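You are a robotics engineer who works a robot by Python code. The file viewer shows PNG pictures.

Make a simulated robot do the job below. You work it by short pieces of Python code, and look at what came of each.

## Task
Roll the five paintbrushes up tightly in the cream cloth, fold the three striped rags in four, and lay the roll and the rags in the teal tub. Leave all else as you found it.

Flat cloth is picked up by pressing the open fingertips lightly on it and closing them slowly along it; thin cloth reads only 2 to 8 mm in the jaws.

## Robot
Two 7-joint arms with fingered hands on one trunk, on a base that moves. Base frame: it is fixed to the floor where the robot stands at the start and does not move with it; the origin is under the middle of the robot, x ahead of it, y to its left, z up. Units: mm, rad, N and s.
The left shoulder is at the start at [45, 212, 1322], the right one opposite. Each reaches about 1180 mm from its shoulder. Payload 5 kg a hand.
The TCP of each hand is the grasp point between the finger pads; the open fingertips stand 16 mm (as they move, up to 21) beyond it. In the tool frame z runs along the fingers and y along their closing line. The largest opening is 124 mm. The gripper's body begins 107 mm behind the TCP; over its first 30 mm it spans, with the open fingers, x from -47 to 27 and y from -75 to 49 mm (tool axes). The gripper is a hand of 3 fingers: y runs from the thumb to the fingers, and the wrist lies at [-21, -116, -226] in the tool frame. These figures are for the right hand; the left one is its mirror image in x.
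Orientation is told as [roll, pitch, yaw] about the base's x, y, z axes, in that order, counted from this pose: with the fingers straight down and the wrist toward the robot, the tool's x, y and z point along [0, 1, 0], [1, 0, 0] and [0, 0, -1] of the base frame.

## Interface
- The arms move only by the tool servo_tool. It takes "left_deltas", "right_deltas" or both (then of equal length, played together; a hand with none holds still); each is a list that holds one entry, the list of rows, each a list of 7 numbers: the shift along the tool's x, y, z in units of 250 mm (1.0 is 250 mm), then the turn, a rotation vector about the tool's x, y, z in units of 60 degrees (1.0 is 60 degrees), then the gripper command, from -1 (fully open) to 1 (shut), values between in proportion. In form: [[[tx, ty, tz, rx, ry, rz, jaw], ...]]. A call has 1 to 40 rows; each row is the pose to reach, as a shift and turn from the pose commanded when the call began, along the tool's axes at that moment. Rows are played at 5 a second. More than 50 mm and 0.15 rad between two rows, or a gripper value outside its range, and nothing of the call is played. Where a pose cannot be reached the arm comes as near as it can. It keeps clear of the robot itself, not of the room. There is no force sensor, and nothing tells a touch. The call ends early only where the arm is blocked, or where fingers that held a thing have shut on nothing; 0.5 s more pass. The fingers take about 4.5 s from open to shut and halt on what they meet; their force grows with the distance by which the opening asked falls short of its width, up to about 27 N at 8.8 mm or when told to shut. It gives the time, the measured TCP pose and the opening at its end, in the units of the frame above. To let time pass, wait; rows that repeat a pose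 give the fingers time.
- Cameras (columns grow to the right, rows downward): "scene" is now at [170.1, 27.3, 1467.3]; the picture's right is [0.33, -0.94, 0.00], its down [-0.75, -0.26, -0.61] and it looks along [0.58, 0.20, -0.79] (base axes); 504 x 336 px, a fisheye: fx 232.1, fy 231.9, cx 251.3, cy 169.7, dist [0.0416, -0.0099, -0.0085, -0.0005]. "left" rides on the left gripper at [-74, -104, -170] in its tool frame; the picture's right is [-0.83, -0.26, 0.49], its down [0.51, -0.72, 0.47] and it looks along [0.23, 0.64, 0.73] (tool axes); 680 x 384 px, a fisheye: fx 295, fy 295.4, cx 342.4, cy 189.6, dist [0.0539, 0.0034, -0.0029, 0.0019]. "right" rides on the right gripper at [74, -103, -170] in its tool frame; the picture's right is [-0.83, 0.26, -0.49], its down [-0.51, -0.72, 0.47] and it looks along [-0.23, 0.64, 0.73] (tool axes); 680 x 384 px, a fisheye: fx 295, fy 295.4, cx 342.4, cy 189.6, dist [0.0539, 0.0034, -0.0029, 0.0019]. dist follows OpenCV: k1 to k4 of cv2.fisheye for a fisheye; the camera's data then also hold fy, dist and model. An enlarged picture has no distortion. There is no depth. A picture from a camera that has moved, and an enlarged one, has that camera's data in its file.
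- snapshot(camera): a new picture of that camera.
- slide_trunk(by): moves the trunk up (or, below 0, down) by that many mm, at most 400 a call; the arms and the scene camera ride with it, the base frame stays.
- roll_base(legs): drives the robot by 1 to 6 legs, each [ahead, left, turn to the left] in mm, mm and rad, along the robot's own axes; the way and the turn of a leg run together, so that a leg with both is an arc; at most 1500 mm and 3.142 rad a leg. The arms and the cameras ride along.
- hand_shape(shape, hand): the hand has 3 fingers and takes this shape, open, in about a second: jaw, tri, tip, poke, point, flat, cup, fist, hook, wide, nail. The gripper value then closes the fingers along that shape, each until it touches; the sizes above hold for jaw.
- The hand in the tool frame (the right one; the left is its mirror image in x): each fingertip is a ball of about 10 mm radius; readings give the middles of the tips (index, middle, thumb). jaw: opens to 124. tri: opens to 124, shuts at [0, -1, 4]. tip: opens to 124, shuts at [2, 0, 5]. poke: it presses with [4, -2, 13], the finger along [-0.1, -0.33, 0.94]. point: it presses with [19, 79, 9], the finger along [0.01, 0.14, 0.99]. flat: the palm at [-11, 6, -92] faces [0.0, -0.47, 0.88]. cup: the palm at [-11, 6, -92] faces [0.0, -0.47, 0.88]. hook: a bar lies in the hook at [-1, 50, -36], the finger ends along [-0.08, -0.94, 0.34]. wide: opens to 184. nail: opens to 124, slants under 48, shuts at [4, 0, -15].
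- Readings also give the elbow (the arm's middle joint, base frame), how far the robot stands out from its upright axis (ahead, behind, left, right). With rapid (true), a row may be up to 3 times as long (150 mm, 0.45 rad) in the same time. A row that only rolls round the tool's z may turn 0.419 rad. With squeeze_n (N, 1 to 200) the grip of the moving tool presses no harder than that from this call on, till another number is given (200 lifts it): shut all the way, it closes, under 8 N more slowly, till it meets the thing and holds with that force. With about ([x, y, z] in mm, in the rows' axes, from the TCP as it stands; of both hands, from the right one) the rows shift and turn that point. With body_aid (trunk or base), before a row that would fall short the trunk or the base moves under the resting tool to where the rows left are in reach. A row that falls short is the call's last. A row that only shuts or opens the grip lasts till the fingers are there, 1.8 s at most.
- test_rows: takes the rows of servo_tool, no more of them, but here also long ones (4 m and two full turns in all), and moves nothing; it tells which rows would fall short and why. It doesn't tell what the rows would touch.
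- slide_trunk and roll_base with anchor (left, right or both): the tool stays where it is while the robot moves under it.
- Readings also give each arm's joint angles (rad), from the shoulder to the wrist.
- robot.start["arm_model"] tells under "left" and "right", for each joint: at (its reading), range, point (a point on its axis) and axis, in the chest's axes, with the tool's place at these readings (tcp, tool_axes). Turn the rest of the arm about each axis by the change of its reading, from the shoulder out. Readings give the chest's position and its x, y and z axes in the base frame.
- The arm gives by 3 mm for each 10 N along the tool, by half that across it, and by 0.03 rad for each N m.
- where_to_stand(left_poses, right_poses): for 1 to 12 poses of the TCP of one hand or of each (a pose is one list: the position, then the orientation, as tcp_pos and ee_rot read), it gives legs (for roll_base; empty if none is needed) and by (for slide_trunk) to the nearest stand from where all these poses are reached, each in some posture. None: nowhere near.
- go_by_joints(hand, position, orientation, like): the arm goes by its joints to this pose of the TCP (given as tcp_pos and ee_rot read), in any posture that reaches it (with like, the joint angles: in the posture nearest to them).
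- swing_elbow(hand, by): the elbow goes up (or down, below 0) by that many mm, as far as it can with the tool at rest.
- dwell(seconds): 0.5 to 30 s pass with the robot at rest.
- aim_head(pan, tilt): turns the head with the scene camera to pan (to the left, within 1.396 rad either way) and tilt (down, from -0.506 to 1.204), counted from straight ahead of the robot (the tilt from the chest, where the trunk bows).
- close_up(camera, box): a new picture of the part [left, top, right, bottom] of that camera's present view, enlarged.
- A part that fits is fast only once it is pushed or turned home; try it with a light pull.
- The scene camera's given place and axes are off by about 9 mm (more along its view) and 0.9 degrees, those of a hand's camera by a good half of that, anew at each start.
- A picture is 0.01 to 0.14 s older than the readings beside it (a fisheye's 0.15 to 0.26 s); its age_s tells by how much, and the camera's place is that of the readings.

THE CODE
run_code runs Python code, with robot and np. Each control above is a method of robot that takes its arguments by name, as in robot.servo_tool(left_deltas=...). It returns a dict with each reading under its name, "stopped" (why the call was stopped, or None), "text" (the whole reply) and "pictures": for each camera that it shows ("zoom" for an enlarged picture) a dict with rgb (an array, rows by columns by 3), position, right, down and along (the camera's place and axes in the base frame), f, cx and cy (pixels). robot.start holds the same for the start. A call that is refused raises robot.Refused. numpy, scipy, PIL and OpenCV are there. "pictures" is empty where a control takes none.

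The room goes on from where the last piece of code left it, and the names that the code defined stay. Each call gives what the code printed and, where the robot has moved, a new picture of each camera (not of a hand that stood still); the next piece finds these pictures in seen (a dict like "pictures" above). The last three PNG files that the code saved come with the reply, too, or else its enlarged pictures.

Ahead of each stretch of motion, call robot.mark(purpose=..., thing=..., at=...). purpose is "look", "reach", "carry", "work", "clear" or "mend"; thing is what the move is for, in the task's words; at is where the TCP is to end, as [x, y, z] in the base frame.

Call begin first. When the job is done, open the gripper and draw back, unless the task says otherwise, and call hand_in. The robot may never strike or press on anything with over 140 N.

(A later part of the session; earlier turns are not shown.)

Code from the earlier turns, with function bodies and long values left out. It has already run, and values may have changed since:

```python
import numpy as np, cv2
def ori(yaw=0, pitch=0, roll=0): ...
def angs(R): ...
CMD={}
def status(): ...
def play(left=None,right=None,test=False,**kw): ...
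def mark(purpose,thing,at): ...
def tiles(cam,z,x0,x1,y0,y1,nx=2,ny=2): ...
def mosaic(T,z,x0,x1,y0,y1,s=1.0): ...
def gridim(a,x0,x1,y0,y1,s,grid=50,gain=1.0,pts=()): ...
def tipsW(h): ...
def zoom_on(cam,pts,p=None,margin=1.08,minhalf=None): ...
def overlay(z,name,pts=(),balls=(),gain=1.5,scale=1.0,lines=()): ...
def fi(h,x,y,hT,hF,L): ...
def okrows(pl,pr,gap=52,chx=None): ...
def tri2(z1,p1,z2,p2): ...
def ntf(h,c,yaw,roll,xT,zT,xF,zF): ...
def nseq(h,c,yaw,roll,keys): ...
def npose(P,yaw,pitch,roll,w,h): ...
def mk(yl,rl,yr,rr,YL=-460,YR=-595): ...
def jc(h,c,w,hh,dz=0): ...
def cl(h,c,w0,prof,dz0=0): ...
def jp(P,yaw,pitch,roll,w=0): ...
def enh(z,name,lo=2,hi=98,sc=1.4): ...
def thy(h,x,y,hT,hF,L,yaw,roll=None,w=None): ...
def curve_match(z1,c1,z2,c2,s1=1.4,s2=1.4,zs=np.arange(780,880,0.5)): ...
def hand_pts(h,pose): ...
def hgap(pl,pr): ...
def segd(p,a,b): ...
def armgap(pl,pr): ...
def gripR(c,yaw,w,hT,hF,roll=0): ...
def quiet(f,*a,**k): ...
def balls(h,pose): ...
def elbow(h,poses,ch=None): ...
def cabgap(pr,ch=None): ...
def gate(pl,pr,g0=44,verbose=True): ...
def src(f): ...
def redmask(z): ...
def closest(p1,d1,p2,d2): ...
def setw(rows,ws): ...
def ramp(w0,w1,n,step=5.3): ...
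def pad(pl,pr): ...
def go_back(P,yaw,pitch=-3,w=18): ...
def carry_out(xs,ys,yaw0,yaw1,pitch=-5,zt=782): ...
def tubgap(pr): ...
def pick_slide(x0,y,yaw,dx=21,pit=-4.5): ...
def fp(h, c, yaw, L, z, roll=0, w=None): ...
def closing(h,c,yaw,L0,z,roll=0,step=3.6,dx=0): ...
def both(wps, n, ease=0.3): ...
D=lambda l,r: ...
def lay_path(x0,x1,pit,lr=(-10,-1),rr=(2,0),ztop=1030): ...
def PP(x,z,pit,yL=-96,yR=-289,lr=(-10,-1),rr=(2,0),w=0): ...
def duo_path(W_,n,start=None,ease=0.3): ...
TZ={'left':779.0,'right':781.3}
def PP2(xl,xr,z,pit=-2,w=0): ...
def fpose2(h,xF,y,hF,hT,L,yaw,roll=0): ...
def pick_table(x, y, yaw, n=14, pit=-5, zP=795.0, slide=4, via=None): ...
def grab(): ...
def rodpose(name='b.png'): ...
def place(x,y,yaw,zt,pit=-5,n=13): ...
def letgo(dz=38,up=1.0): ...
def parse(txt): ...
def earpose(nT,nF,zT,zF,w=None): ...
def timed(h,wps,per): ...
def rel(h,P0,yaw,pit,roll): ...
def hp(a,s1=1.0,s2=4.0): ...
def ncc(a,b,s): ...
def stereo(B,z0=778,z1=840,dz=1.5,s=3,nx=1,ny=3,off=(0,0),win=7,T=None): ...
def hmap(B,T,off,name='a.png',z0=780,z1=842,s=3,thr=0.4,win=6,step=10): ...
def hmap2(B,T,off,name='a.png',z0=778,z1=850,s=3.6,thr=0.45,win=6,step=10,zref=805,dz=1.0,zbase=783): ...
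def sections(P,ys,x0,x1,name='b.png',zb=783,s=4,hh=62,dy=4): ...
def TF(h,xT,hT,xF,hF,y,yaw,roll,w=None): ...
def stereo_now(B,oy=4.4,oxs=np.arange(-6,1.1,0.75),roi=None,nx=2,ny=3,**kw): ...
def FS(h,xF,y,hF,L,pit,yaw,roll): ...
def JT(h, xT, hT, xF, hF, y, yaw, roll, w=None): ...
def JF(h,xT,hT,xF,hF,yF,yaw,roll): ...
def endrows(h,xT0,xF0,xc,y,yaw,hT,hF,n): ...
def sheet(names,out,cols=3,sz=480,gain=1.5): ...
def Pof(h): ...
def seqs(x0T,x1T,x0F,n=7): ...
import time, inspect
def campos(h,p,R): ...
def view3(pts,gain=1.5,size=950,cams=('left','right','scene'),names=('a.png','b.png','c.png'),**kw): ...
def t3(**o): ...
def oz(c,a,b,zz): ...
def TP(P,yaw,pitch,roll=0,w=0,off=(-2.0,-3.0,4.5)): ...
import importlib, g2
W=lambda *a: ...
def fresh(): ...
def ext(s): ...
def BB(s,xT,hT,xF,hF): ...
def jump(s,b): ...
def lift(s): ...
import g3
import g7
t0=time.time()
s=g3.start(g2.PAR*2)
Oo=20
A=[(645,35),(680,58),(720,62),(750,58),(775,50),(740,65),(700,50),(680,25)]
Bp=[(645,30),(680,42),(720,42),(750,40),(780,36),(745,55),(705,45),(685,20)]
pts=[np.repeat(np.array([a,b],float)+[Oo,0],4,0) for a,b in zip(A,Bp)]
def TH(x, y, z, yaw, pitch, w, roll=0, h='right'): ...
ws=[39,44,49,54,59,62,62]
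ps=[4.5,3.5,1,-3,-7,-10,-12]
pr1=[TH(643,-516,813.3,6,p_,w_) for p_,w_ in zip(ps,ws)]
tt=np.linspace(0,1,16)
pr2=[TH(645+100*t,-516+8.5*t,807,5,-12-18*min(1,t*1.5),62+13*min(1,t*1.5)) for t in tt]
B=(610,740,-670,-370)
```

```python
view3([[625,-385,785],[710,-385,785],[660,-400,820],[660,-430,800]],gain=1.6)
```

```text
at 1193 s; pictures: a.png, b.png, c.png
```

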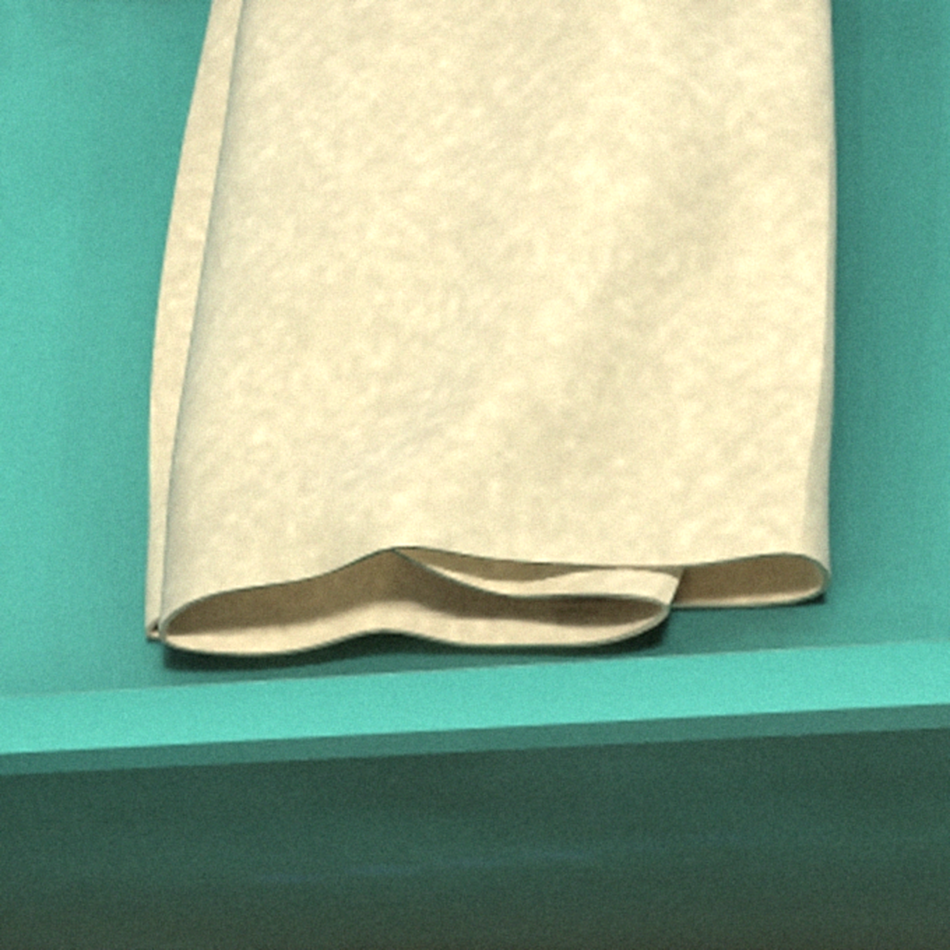

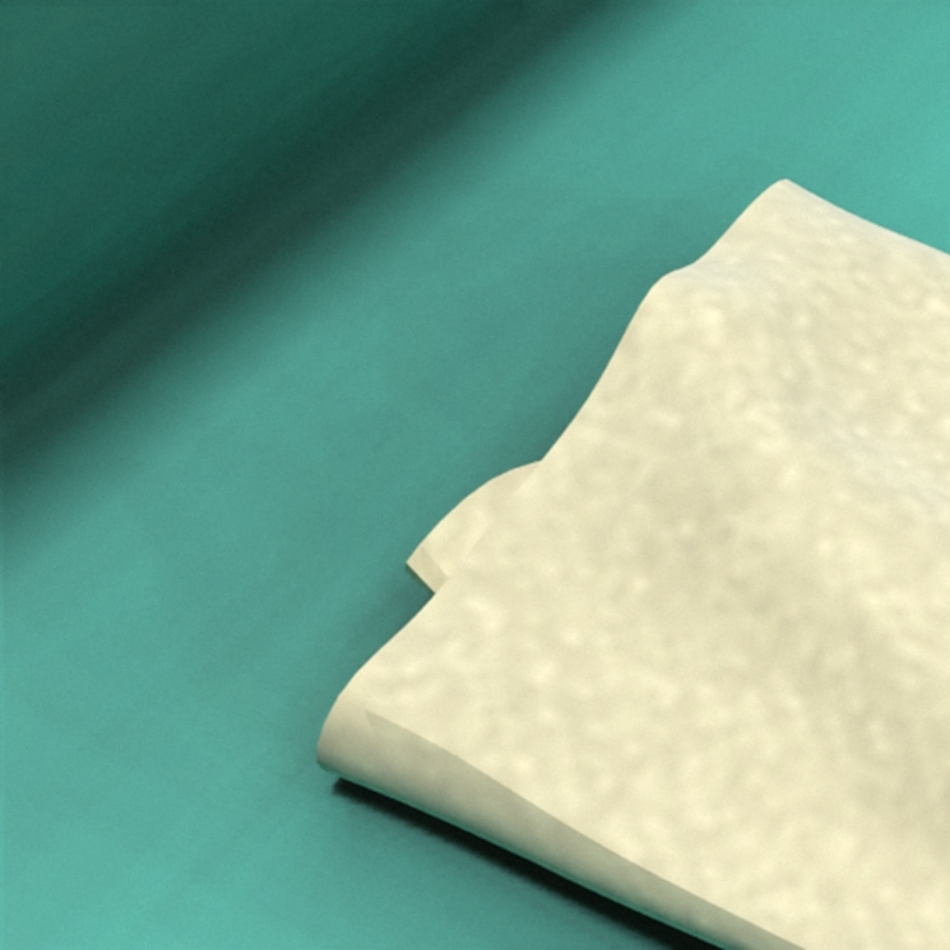

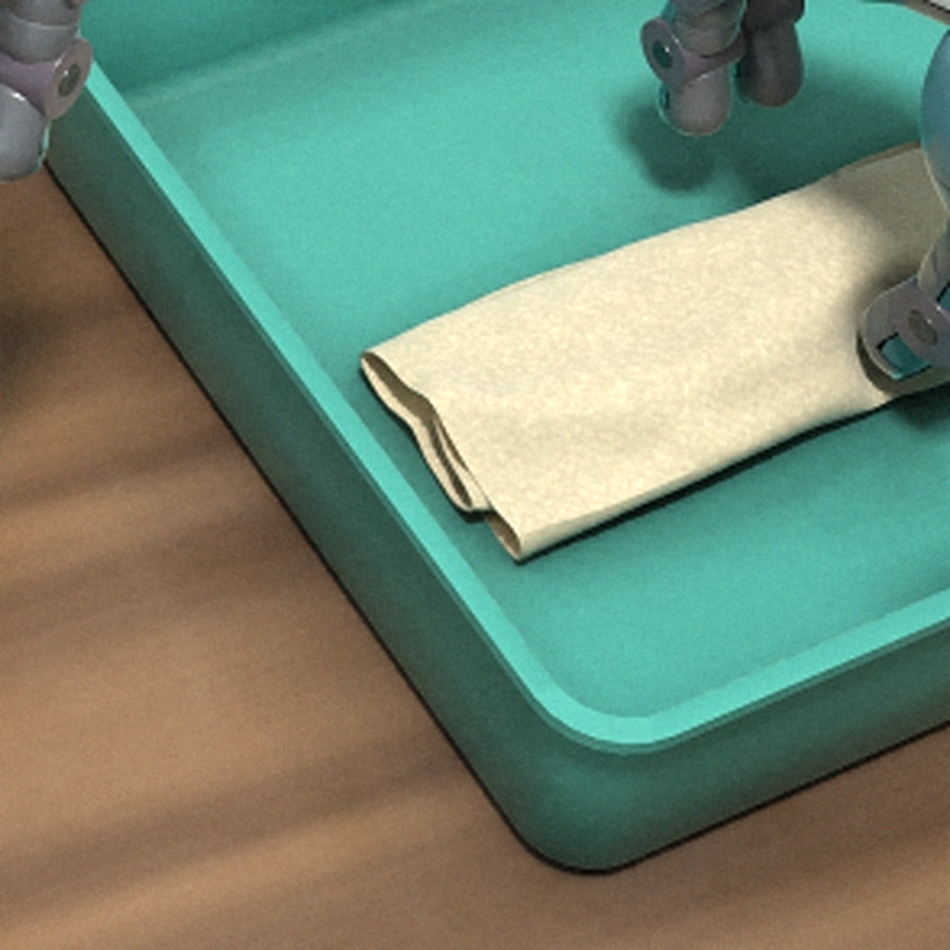

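```python
print('outer near fold',t3(left=(828,585),right=(317,755),scene=(519,555)))
print('inner near fold',t3(left=(669,610),right=(406,566),scene=(470,508)))
print('peak',t3(left=(395,548),right=(658,281),scene=(432,403)))
print('far top',t3(left=(175,605),right=(785,180),scene=(368,354)))
```

```text
outer near fold (array([ 630.5, -397.7,  787.1]), array([1.9, 3.6, 1.7]))
inner near fold (array([ 645.5, -392.1,  790.8]), array([1.9, 3.6, 1.9]))
peak (array([ 670.7, -392.2,  804.7]), array([1.7, 4.6, 2.9]))
far top (array([ 696.5, -389.4,  796.7]), array([1.3, 4.1, 3. ]))
at 1193 s; pictures: none, as the robot has not moved
```

```python
def sp(x): 
    t=np.clip((x-643)/80,0,1); return -12-16*t, 62+12*t
xs=[644.5,648,653,659,666,673,680,686,691,694]; zs=[811,809,808,807.5,807.3,807.3,807.3,807.3,807.3,807.3]
pr=[TH(x,-516+0.085*(x-643),z,5.5,*sp(x)) for x,z in zip(xs,zs)]
mark('work','roll of paintbrushes',pr[-1][0])
r=play(None,pr,squeeze_n=10)
status(); print(tipsW('right'))
time.sleep(1.2)
view3([[630,-380,785],[770,-380,785],[770,-660,785],[630,-660,785],[690,-500,840]],gain=1.6)
```

```text
left W [ 669.8 -244.4  936.5] ypr [-56.7   0.2  -4.8] w 39.8 | cmd-meas [ 0.2 -0.6 -1.5] [-0.3  0.  -0.3] elbow [ 552.  280. 1314.] q [1.79, 0.35, -1.91, 1.61, 1.17, -0.63, 0.7]
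right W [ 733.3 -507.4  828.5] ypr [  5.5 -22.    0.1] w 68.7 | cmd-meas [ 0.7 -0.4  0.4] [-0.1 -0.2 -0. ] elbow [ 104. -542. 1034.] q [0.64, 0.79, -0.46, 1.45, 0.95, -0.51, -0.1]
t 1195.7 stopped None trunk [-528.0, 35.0]
[[ 775.6 -494.3  840. ]
 [ 776.7 -519.7  840.4]
 [ 691.7 -511.7  808.4]]
at 1196 s; pictures: scene, right, a.png, b.png, c.png
```

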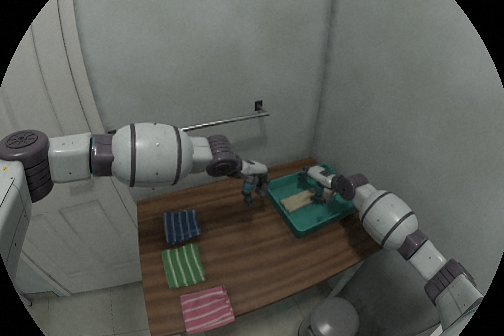

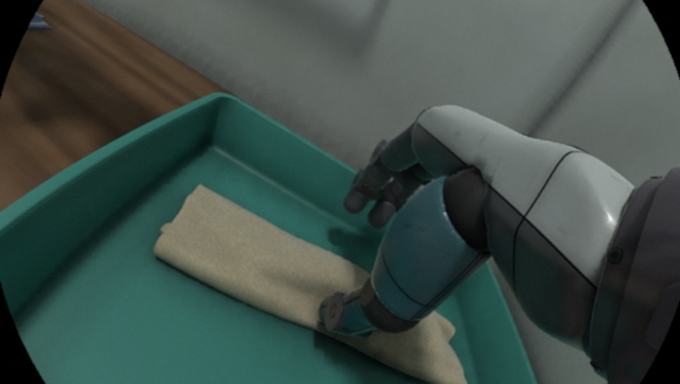

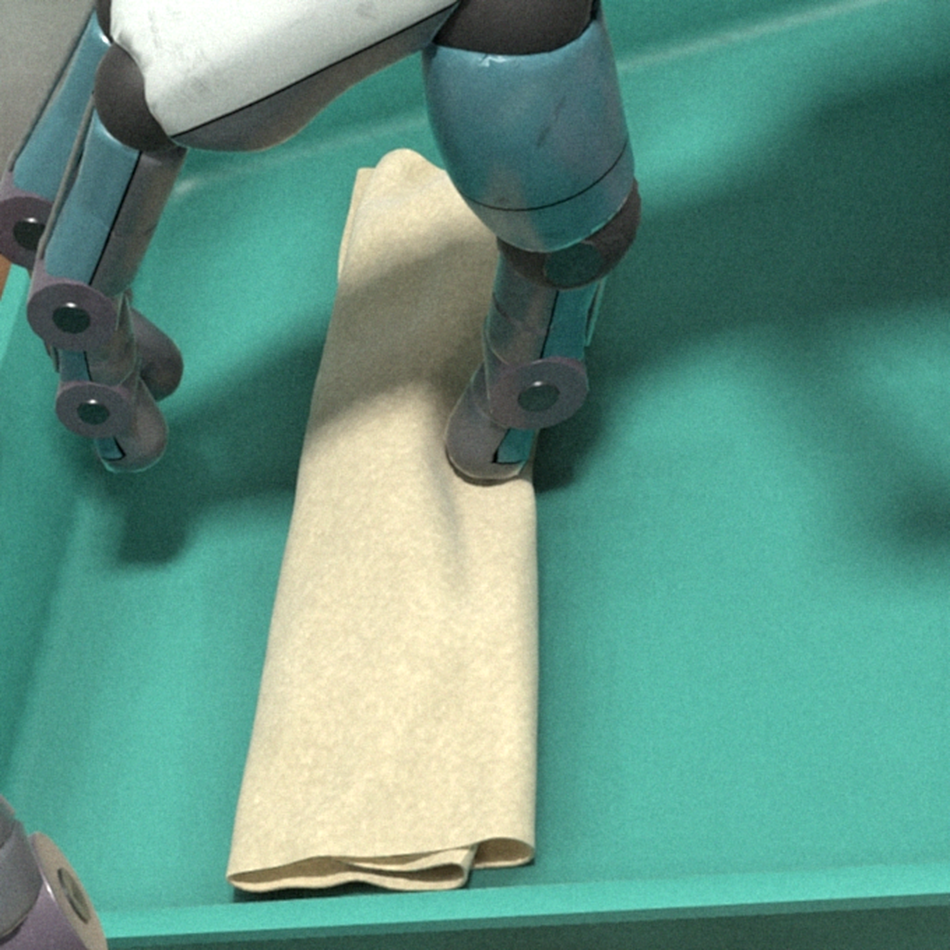

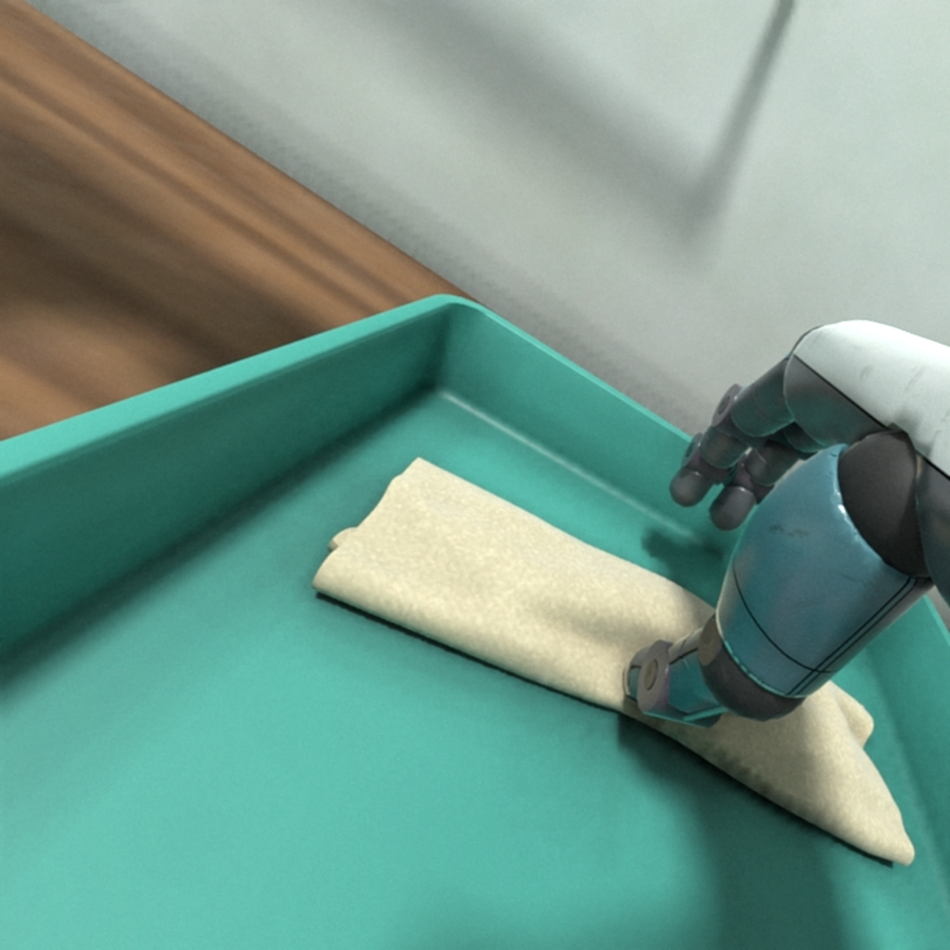

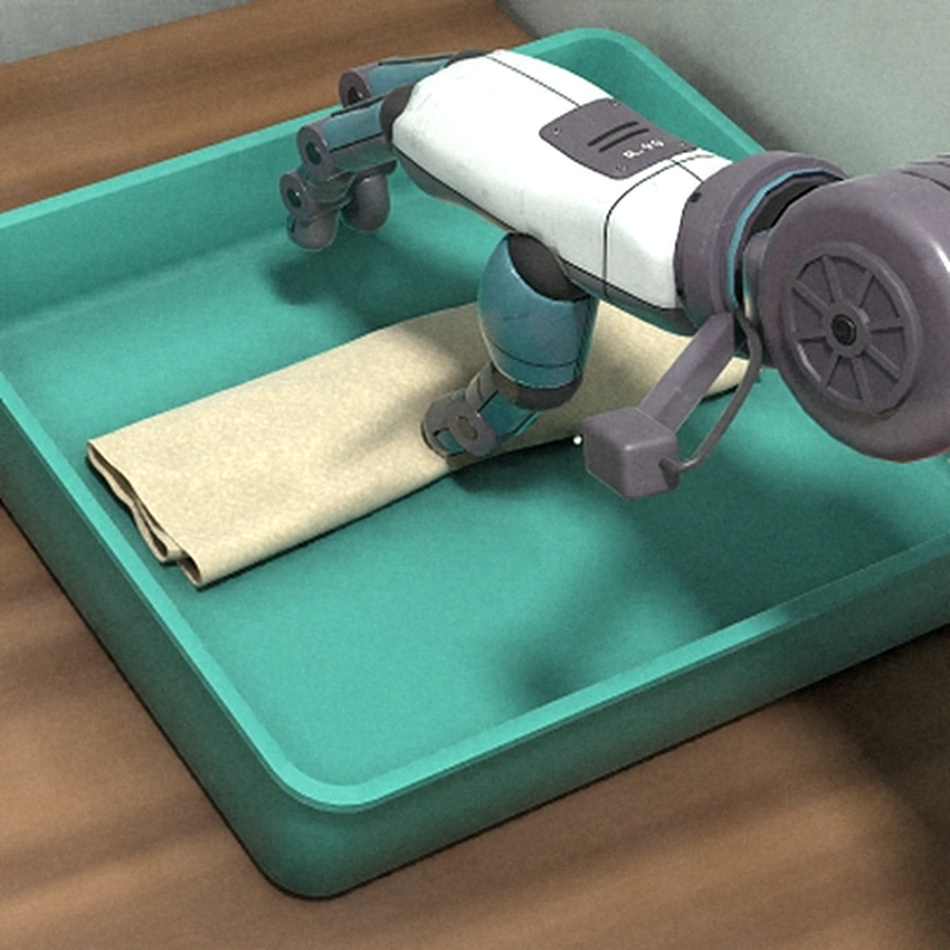

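```python
open('g8.py','w').write('''
from g3 import *
from g5 import one
WALL=857.
PARS=[dict(mu_t=.25,mu_c=.6,mu_b=.5,mu_f=1.0,kb=.3),dict(mu_t=.35,mu_c=.9,mu_b=.8,mu_f=1.2,kb=.3),dict(mu_t=.25,mu_c=1.0,mu_b=.6,mu_f=1.5,kb=.6),dict(mu_t=.35,mu_c=.5,mu_b=.8,mu_f=1.5,kb=.2)]
def start8(pars,d0):
    br=np.array([(657,10.8),(668.2,10.8),(679.4,10.8),(690.6,10.8),(662.6,20.5)])
    poly=np.array([(674,24),(663,27.5),(656,23),(649,14),(646,9),(649,4),(694,4),(699,8),(698,15),(692,19),(680,22.5),(674,26.5),(663,30),(654,25),(644,14),(634,11),(631,6),(636,1.3),(706,1.3)])
    dx=WALL-d0-706
    s=make(poly+[dx,0],br+[dx,0],np.array([(0,200),(50,200.)]),pars,N=40)
    for k in range(60): s.run(0.002); s.v*=0; s.w*=0
    s.run(0.1); s.snap(); return s
def wstroke(s,p,snap=True):
    # p: d1,h1,d2,h2,d3,h3 : ball centre distance from the wall and height
    p=np.broadcast_to(p,(s.B,p.shape[-1])).T
    n,r,f,H=ext(s); x0=np.minimum(r-14,WALL-p[0]-6)
    s.setf(BB(s,x0,p[1]+24,0,200)); s.run(0.16,BB(s,x0,p[1],0,200))
    for k in range(0,len(p),2): go(s,[BB(s,WALL-p[k],p[k+1],0,200)],v=70,snap=snap and k==len(p)-2)
    up(s,(-4,22,0,0))
''')
import g8; importlib.reload(g8)
t0=time.time()
s=g8.start8(g8.PARS*3,4.); print(s.L)
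G=np.array([[52,16,44,26,32,36,18,38],[54,20,42,28,28,31,14,31],[48,15,42,26,36,38,24,46]],float)
for k in range(5): g8.wstroke(s,np.repeat(G,4,0))
print(time.time()-t0); print(g2.metrics(s).round(2)); s.draw('a.png',sc=1.35,w=95,hh=58)
```

```text
258.16367911939375
26.20609450340271
[[  1.1   1.1  73.   24.6 166.7  36.8]
 [  1.1   1.   66.   31.5 158.7  42.7]
 [  1.5   1.2  52.8  32.6 139.7  41.8]
 [  1.2   1.2  56.4  34.  147.9  29.3]
 [  1.1   1.   45.4  45.7 138.   32. ]
 [  1.2   1.1  65.8  30.9 162.3  35. ]
 [  1.2   1.1  51.9  26.8 139.2  33.1]
 [  1.3   1.2  46.7  37.5 139.8  33. ]
 [  1.6   1.5  59.6  29.9 148.7  34. ]
 [  1.9   1.1  67.2  29.6 166.7  38.7]
 [  1.4   1.3  67.2  26.7 162.1  35.4]
 [  1.3   1.2  48.5  34.8 142.5  33.3]]
at 1196 s; pictures: a.png
```

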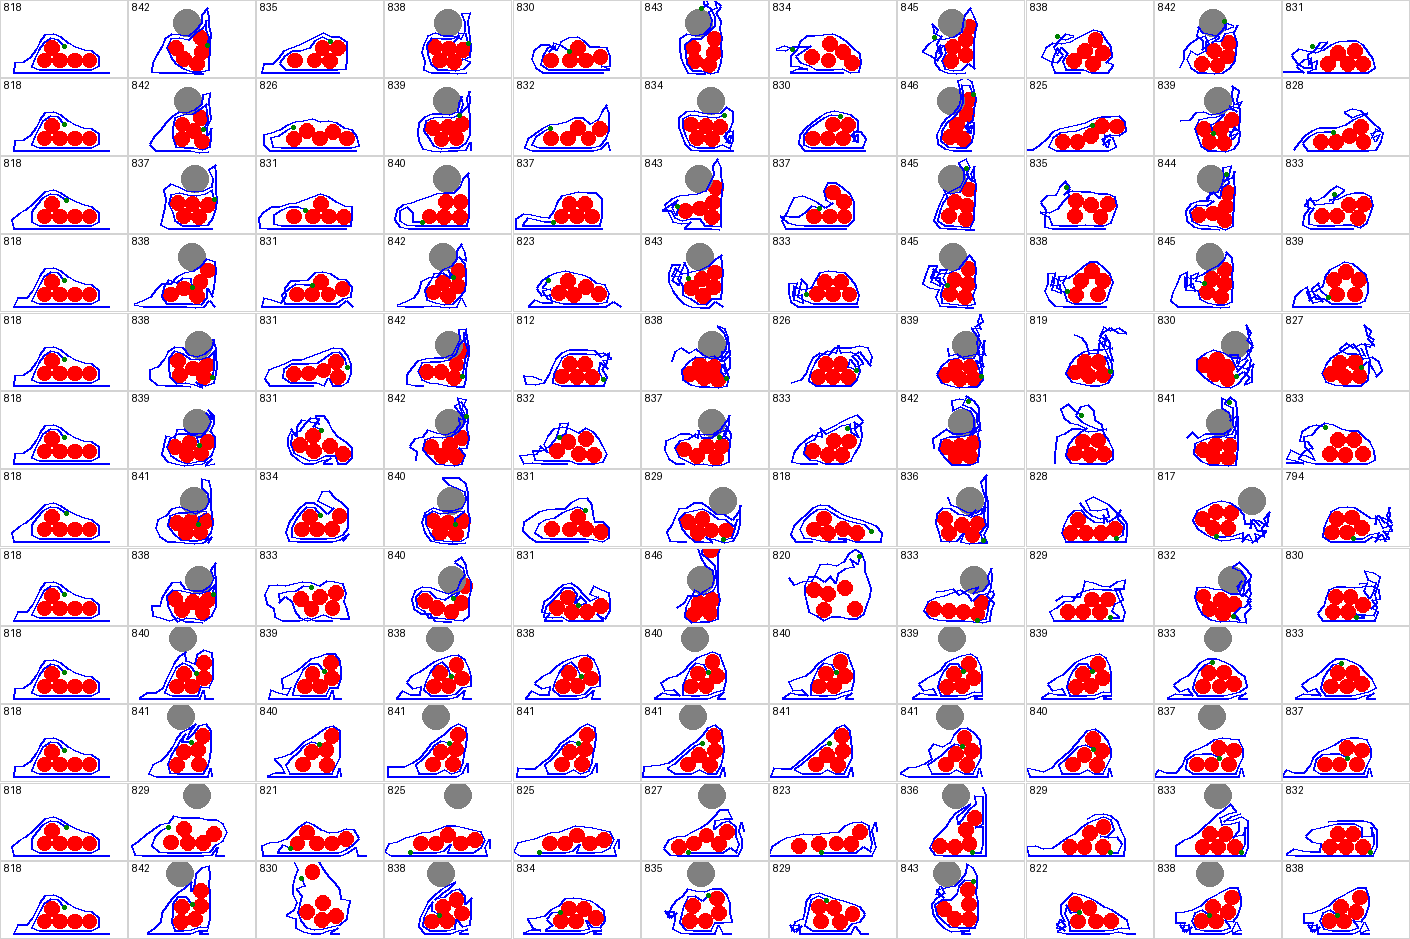

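```python
def topv(cam,B,z,name,s=3.0,gain=1.5,nx=1,ny=3):
    gridim(mosaic(tiles(cam,z,*B,nx,ny),z,*B,s=s),*B,s,grid=10,gain=gain).save(name)
B=(640,840,-690,-350)
topv('left',B,795,'a.png'); topv('right',B,795,'b.png')
z=zoom_on('left',[[660,-385,785],[745,-385,785],[700,-400,820],[700,-430,800]]);overlay(z,'c.png',gain=1.6,scale=1.3)
```

```text
at 1196 s; pictures: a.png, b.png, c.png
```

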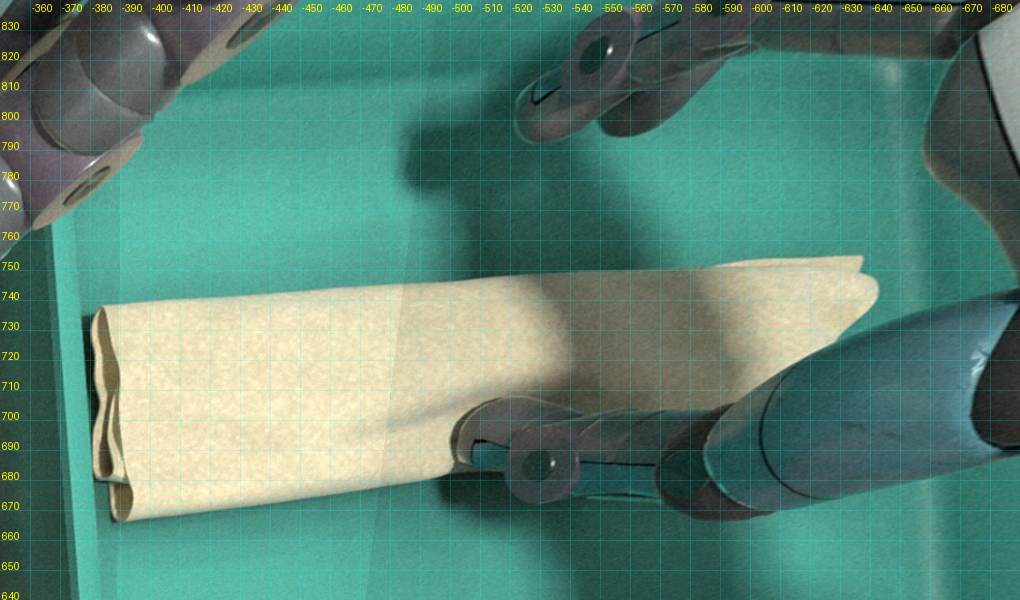

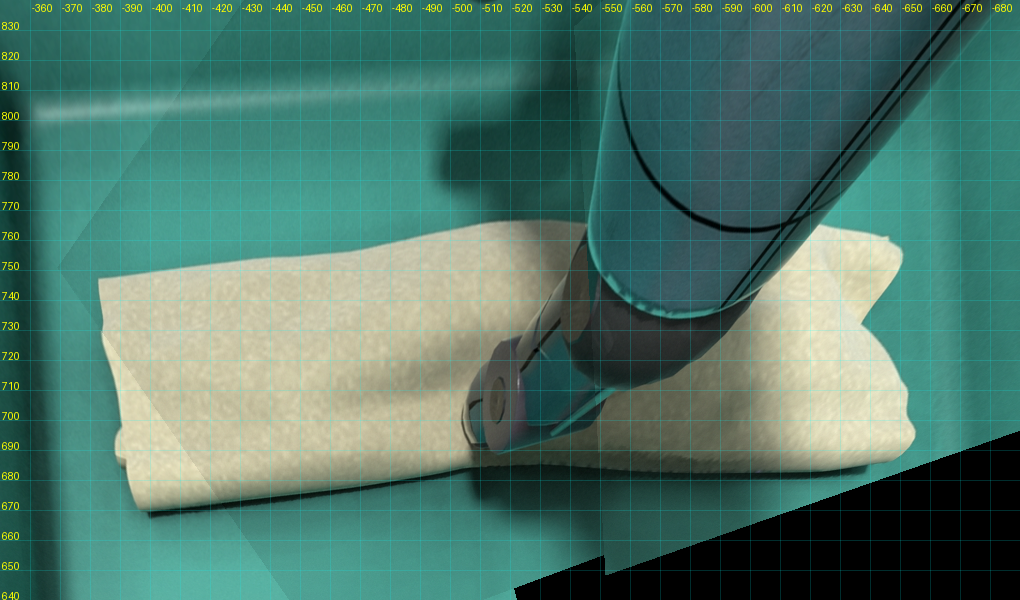

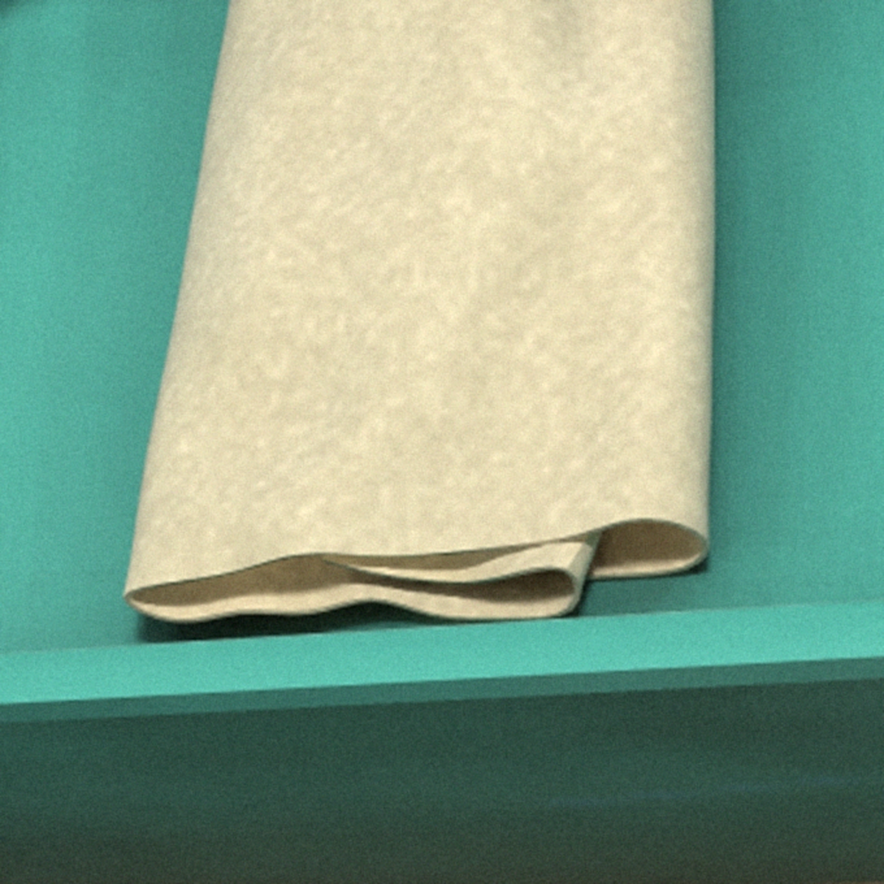

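```python
wp=[TH(688.5,-512,801,5.5,-17,69),TH(686,-512,797.3,5.5,-14,68),TH(662,-514,797.3,5.5,-10,67),TH(636,-516.5,797.3,5.5,-7,66)]
pr=[TH(690.5,-512,804.5,5.5,-20,69.5),wp[0],TH(687,-512,798.2,5.5,-15.5,68.5),wp[1]]+[TH(686-50*t,-512-4.5*t,797.3,5.5,-14+7*t,68-2*t) for t in (0.06,0.18,0.34,0.52,0.7,0.85,0.95,1)]
print(np.round([balls('right',q)[0] for q in pr[::3]]))
if gate([tuple(CMD['left'])],pr):
    mark('work','roll of paintbrushes',pr[-1][0])
    r=play(None,pr,squeeze_n=10)
    status(); print(tipsW('right'))
    time.sleep(1.0)
    B=(590,790,-690,-350)
    topv('left',B,795,'a.png'); topv('right',B,795,'b.png')
    z=zoom_on('left',[[610,-385,785],[700,-385,785],[650,-400,820],[650,-430,800]]);overlay(z,'c.png',gain=1.6,scale=1.3)
```

```text
[[ 774. -495.  834.]
 [ 771. -495.  818.]
 [ 754. -496.  814.]
 [ 728. -499.  808.]]
left err 0.0 margin [1.18, 0.76, 0.66, 0.91, 1.69, 1.38, 2.31] elbowY 280.0 wristY -126.0 max dw 0.0
right err 0.2 margin [1.8, 1.18, 2.07, 1.01, 1.93, 1.24, 2.92] elbowY -560.0 wristY -547.0 max dw 0.5
camgap 300 | hgap 181 arm 271 cab 226 -> True
left W [ 669.8 -244.   936.9] ypr [-56.7   0.2  -4.8] w 39.8 | cmd-meas [ 0.2 -1.  -1.9] [-0.3  0.  -0.3] elbow [ 551.  280. 1314.] q [1.79, 0.35, -1.91, 1.61, 1.17, -0.63, 0.7]
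right W [ 678.8 -512.   808.6] ypr [ 5.5 -7.   0. ] w 67.2 | cmd-meas [-0.5 -0.5 -1.1] [ 0. -0.  0.] elbow [  98. -559. 1053.] q [0.66, 0.85, -0.5, 1.5, 0.92, -0.77, -0.0]
t 1198.6 stopped None trunk [-528.0, 35.0]
[[ 721.4 -498.8  809. ]
 [ 723.4 -523.6  808.4]
 [ 634.4 -516.3  800.4]]
at 1199 s; pictures: scene, right, a.png, b.png, c.png
```

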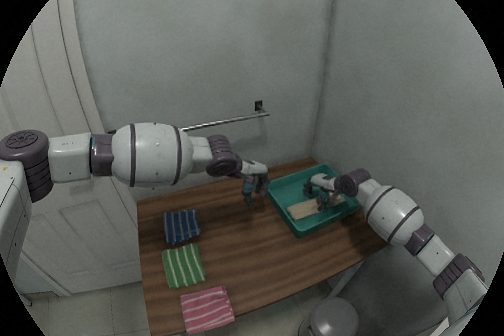

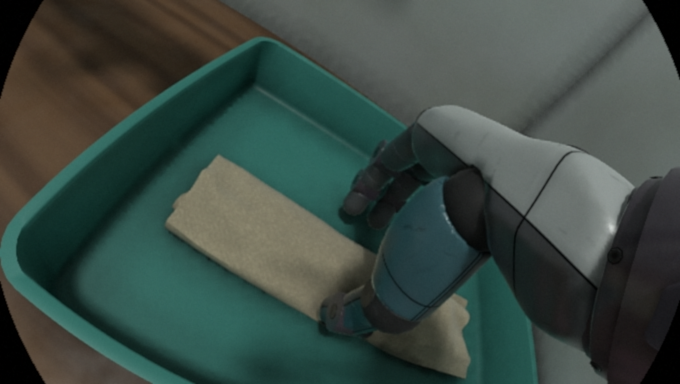

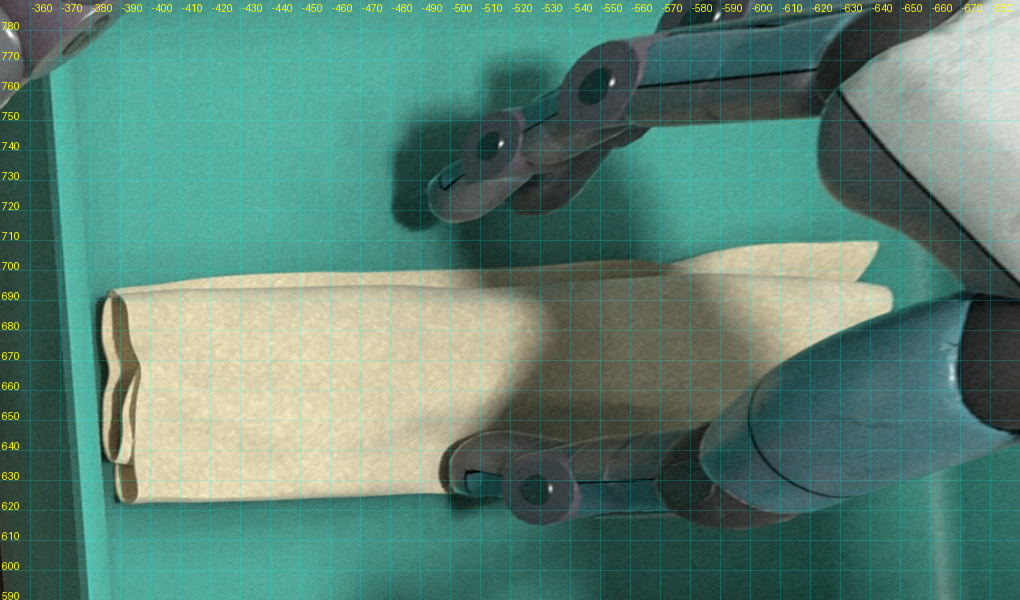

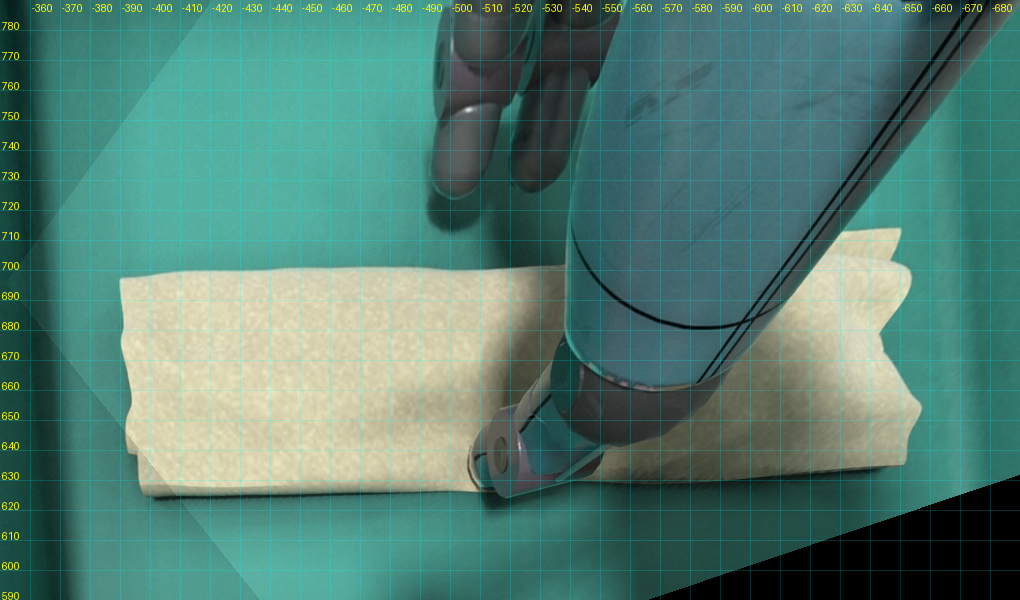

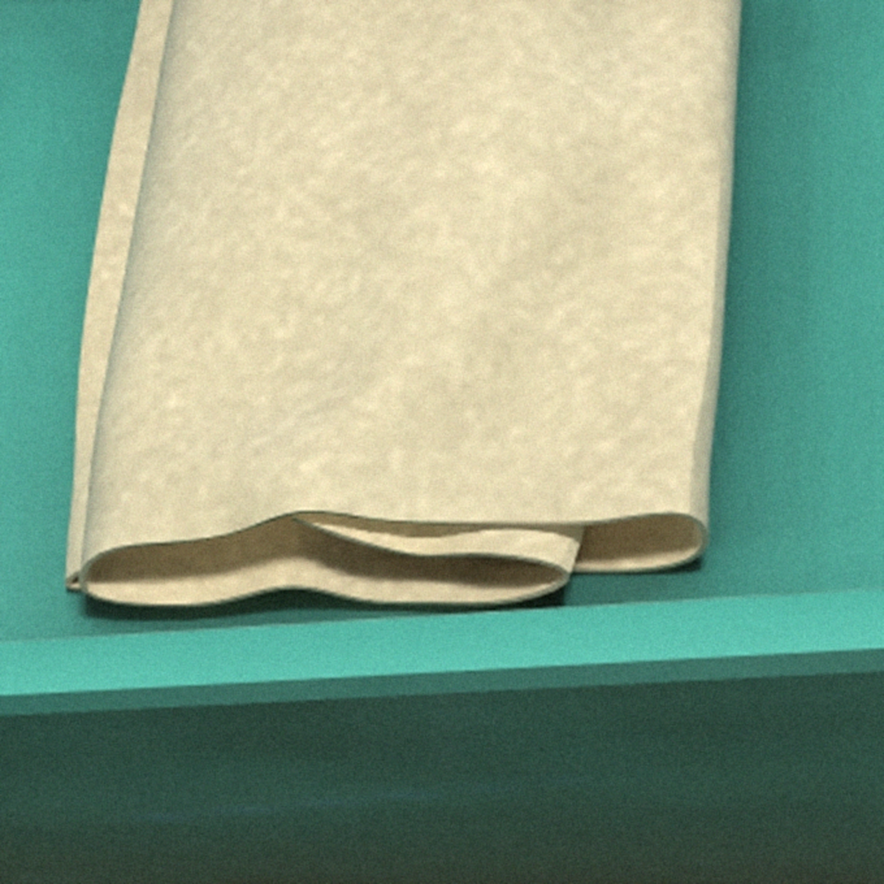

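```python
def TF2(xT,zT,xF,zF,y=-511,yaw=3.):
    return JT('right',xT,zT-TZ['right'],xF,zF-TZ['right'],y,yaw,0)
seq=[(634.5,801,720,812),(634,807,716,819),(634,813,711,825),(634,818,706,828),(634,820,701,829),(634,821,696,829),(634,821,691,829),(634,821,686,828.5),(634.5,821,681.5,828),(635,820.5,677,826.5),(635.5,819,672.5,824),(636,817,668,821),(636.5,814.5,664,817.5),(637,812,662,814),(637,810,662,811.5),(637,809,662,810.2)]
pr=[TF2(*q,yaw=5.5-2.5*min(1,i/8)) for i,q in enumerate(seq)]
print([round(q[2],1) for q in pr],[round(angs(q[1])[1],1) for q in pr])
if gate([tuple(CMD['left'])],pr):
    mark('work','roll of paintbrushes',pr[-1][0])
    r=play(None,pr,squeeze_n=10)
    status(); print(tipsW('right'))
    time.sleep(1.0)
    view3([[620,-380,785],[730,-380,785],[730,-660,785],[620,-660,785],[660,-500,840]],gain=1.6)
```

```text
[np.float64(66.6), np.float64(63.2), np.float64(58.2), np.float64(52.9), np.float64(47.8), np.float64(42.7), np.float64(37.7), np.float64(32.6), np.float64(27.6), np.float64(22.5), np.float64(17.4), np.float64(12.3), np.float64(7.7), np.float64(5.1), np.float64(5.1), np.float64(5.1)] [np.float64(-7.3), np.float64(-8.3), np.float64(-8.8), np.float64(-7.9), np.float64(-7.6), np.float64(-7.3), np.float64(-8.0), np.float64(-8.2), np.float64(-8.5), np.float64(-8.1), np.float64(-7.7), np.float64(-7.1), np.float64(-6.2), np.float64(-4.6), np.float64(-3.4), np.float64(-2.7)]
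left err 0.0 margin [1.18, 0.76, 0.66, 0.91, 1.69, 1.39, 2.31] elbowY 280.0 wristY -126.0 max dw 0.0
right err 0.2 margin [1.74, 1.25, 2.07, 0.9, 1.95, 1.14, 2.89] elbowY -571.0 wristY -546.0 max dw 5.3
camgap 286 | hgap 187 arm 287 cab 226 -> True
left W [ 669.8 -244.5  936.6] ypr [-56.7   0.2  -4.8] w 39.8 | cmd-meas [ 0.2 -0.5 -1.6] [-0.3  0.  -0.3] elbow [ 552.  280. 1314.] q [1.79, 0.35, -1.91, 1.61, 1.17, -0.63, 0.7]
right W [ 649.4 -511.1  815.7] ypr [ 3.  -2.7 -0.1] w 5.0 | cmd-meas [-0.1  0.1 -0.4] [ 0.1 -0.   0. ] elbow [  83. -568. 1060.] q [0.63, 0.88, -0.48, 1.58, 0.87, -0.87, 0.1]
t 1202.4 stopped None trunk [-528.0, 35.0]
[[ 656.8 -501.3  812.8]
 [ 659.4 -526.9  811.7]
 [ 639.1 -510.4  813.8]]
at 1202 s; pictures: scene, right, a.png, b.png, c.png
```

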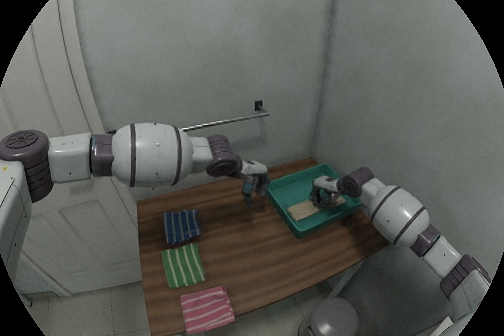

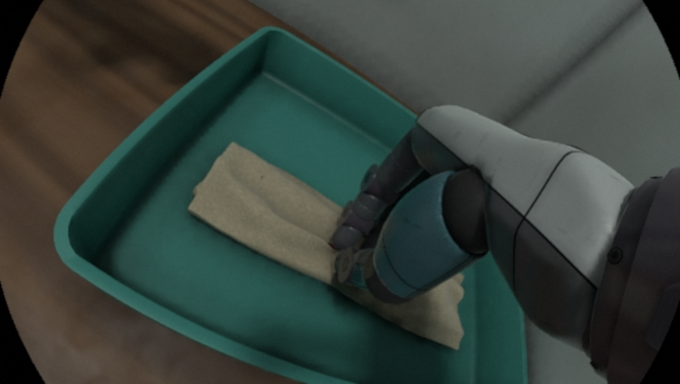

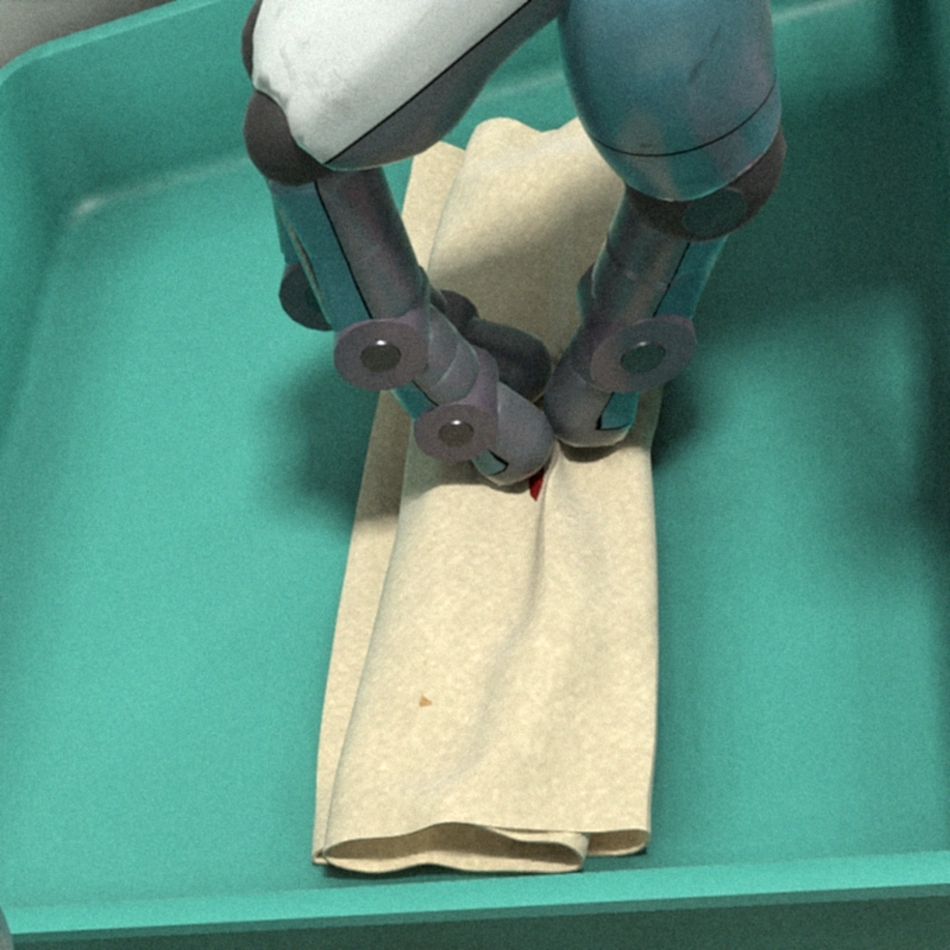

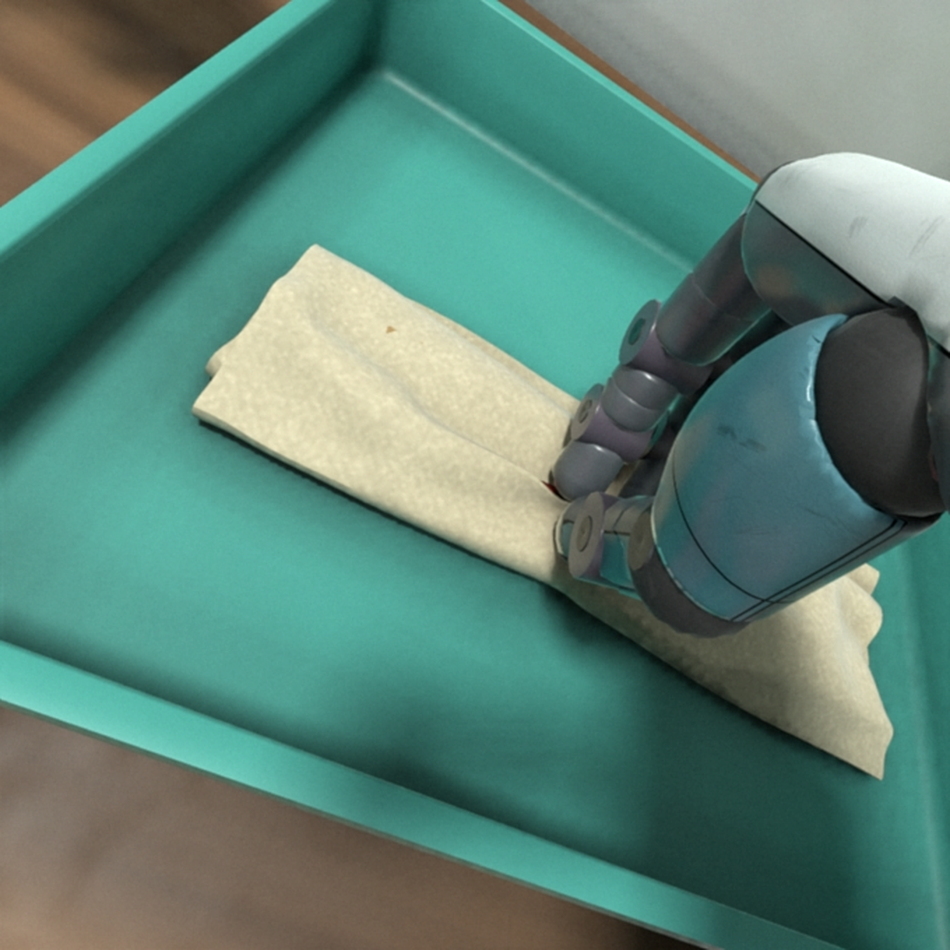

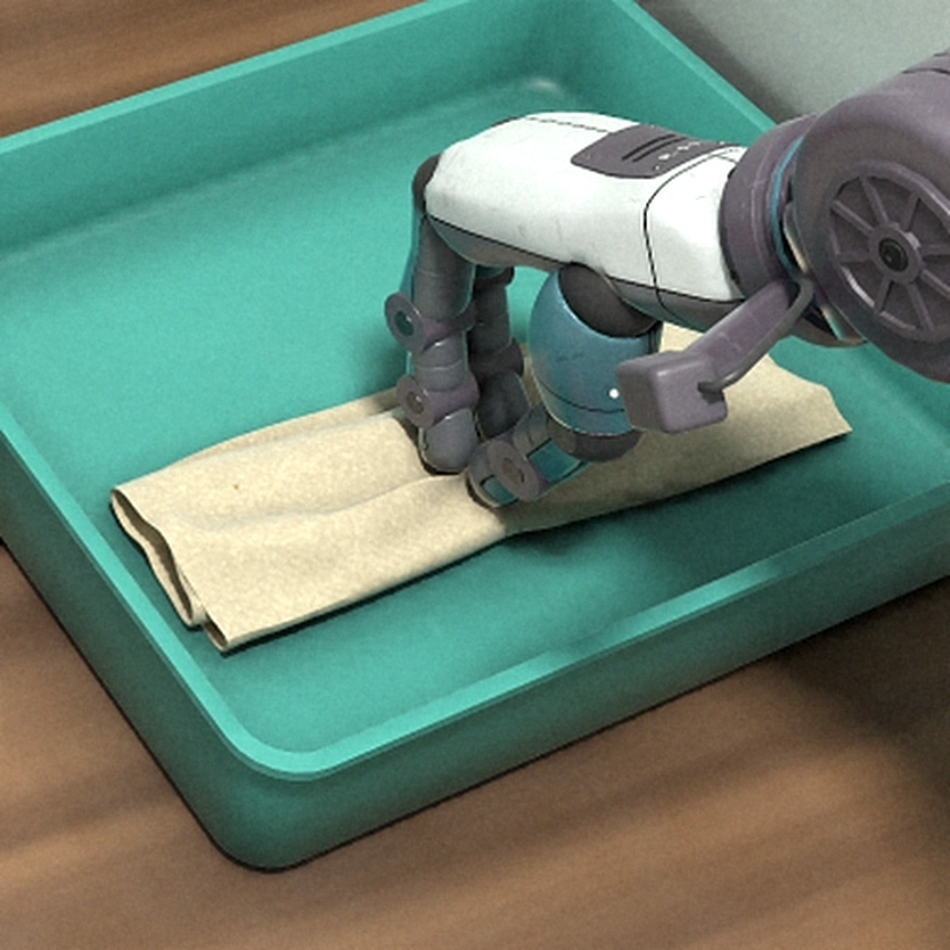

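```python
p,R,w=CMD['right']; dv=np.array([np.cos(np.radians(3)),np.sin(np.radians(3)),0])
ds=[1.5,5,10,16,22,28,34,39,43,45]
pr=[(p+dv*d+np.array([0,0,-min(0.8,0.3*(i+1))]),R,w) for i,d in enumerate(ds)]
mark('work','roll of paintbrushes',pr[-1][0])
r=play(None,pr,squeeze_n=10)
status(); print(tipsW('right'))
time.sleep(1.0)
B=(610,810,-690,-350)
topv('left',B,795,'a.png'); topv('right',B,795,'b.png')
z=zoom_on('left',[[640,-385,785],[735,-385,785],[680,-400,820],[680,-430,800]]);overlay(z,'c.png',gain=1.6,scale=1.3)
```

```text
left W [ 669.5 -244.1  937.1] ypr [-56.7   0.2  -4.8] w 39.8 | cmd-meas [ 0.5 -0.9 -2.1] [-0.3  0.  -0.3] elbow [ 552.  280. 1314.] q [1.79, 0.35, -1.91, 1.61, 1.17, -0.63, 0.7]
right W [ 694.3 -508.1  816.5] ypr [ 3.  -2.7 -0.1] w 0.9 | cmd-meas [-0.  -0.6 -2. ] [ 0.1 -0.   0. ] elbow [ 127. -549. 1051.] q [0.73, 0.81, -0.51, 1.47, 0.86, -0.89, 0.05]
t 1204.8 stopped None trunk [-528.0, 35.0]
[[ 700.8 -500.4  812.2]
 [ 702.6 -523.   813.5]
 [ 682.8 -508.   812.7]]
at 1205 s; pictures: scene, right, a.png, b.png, c.png
```

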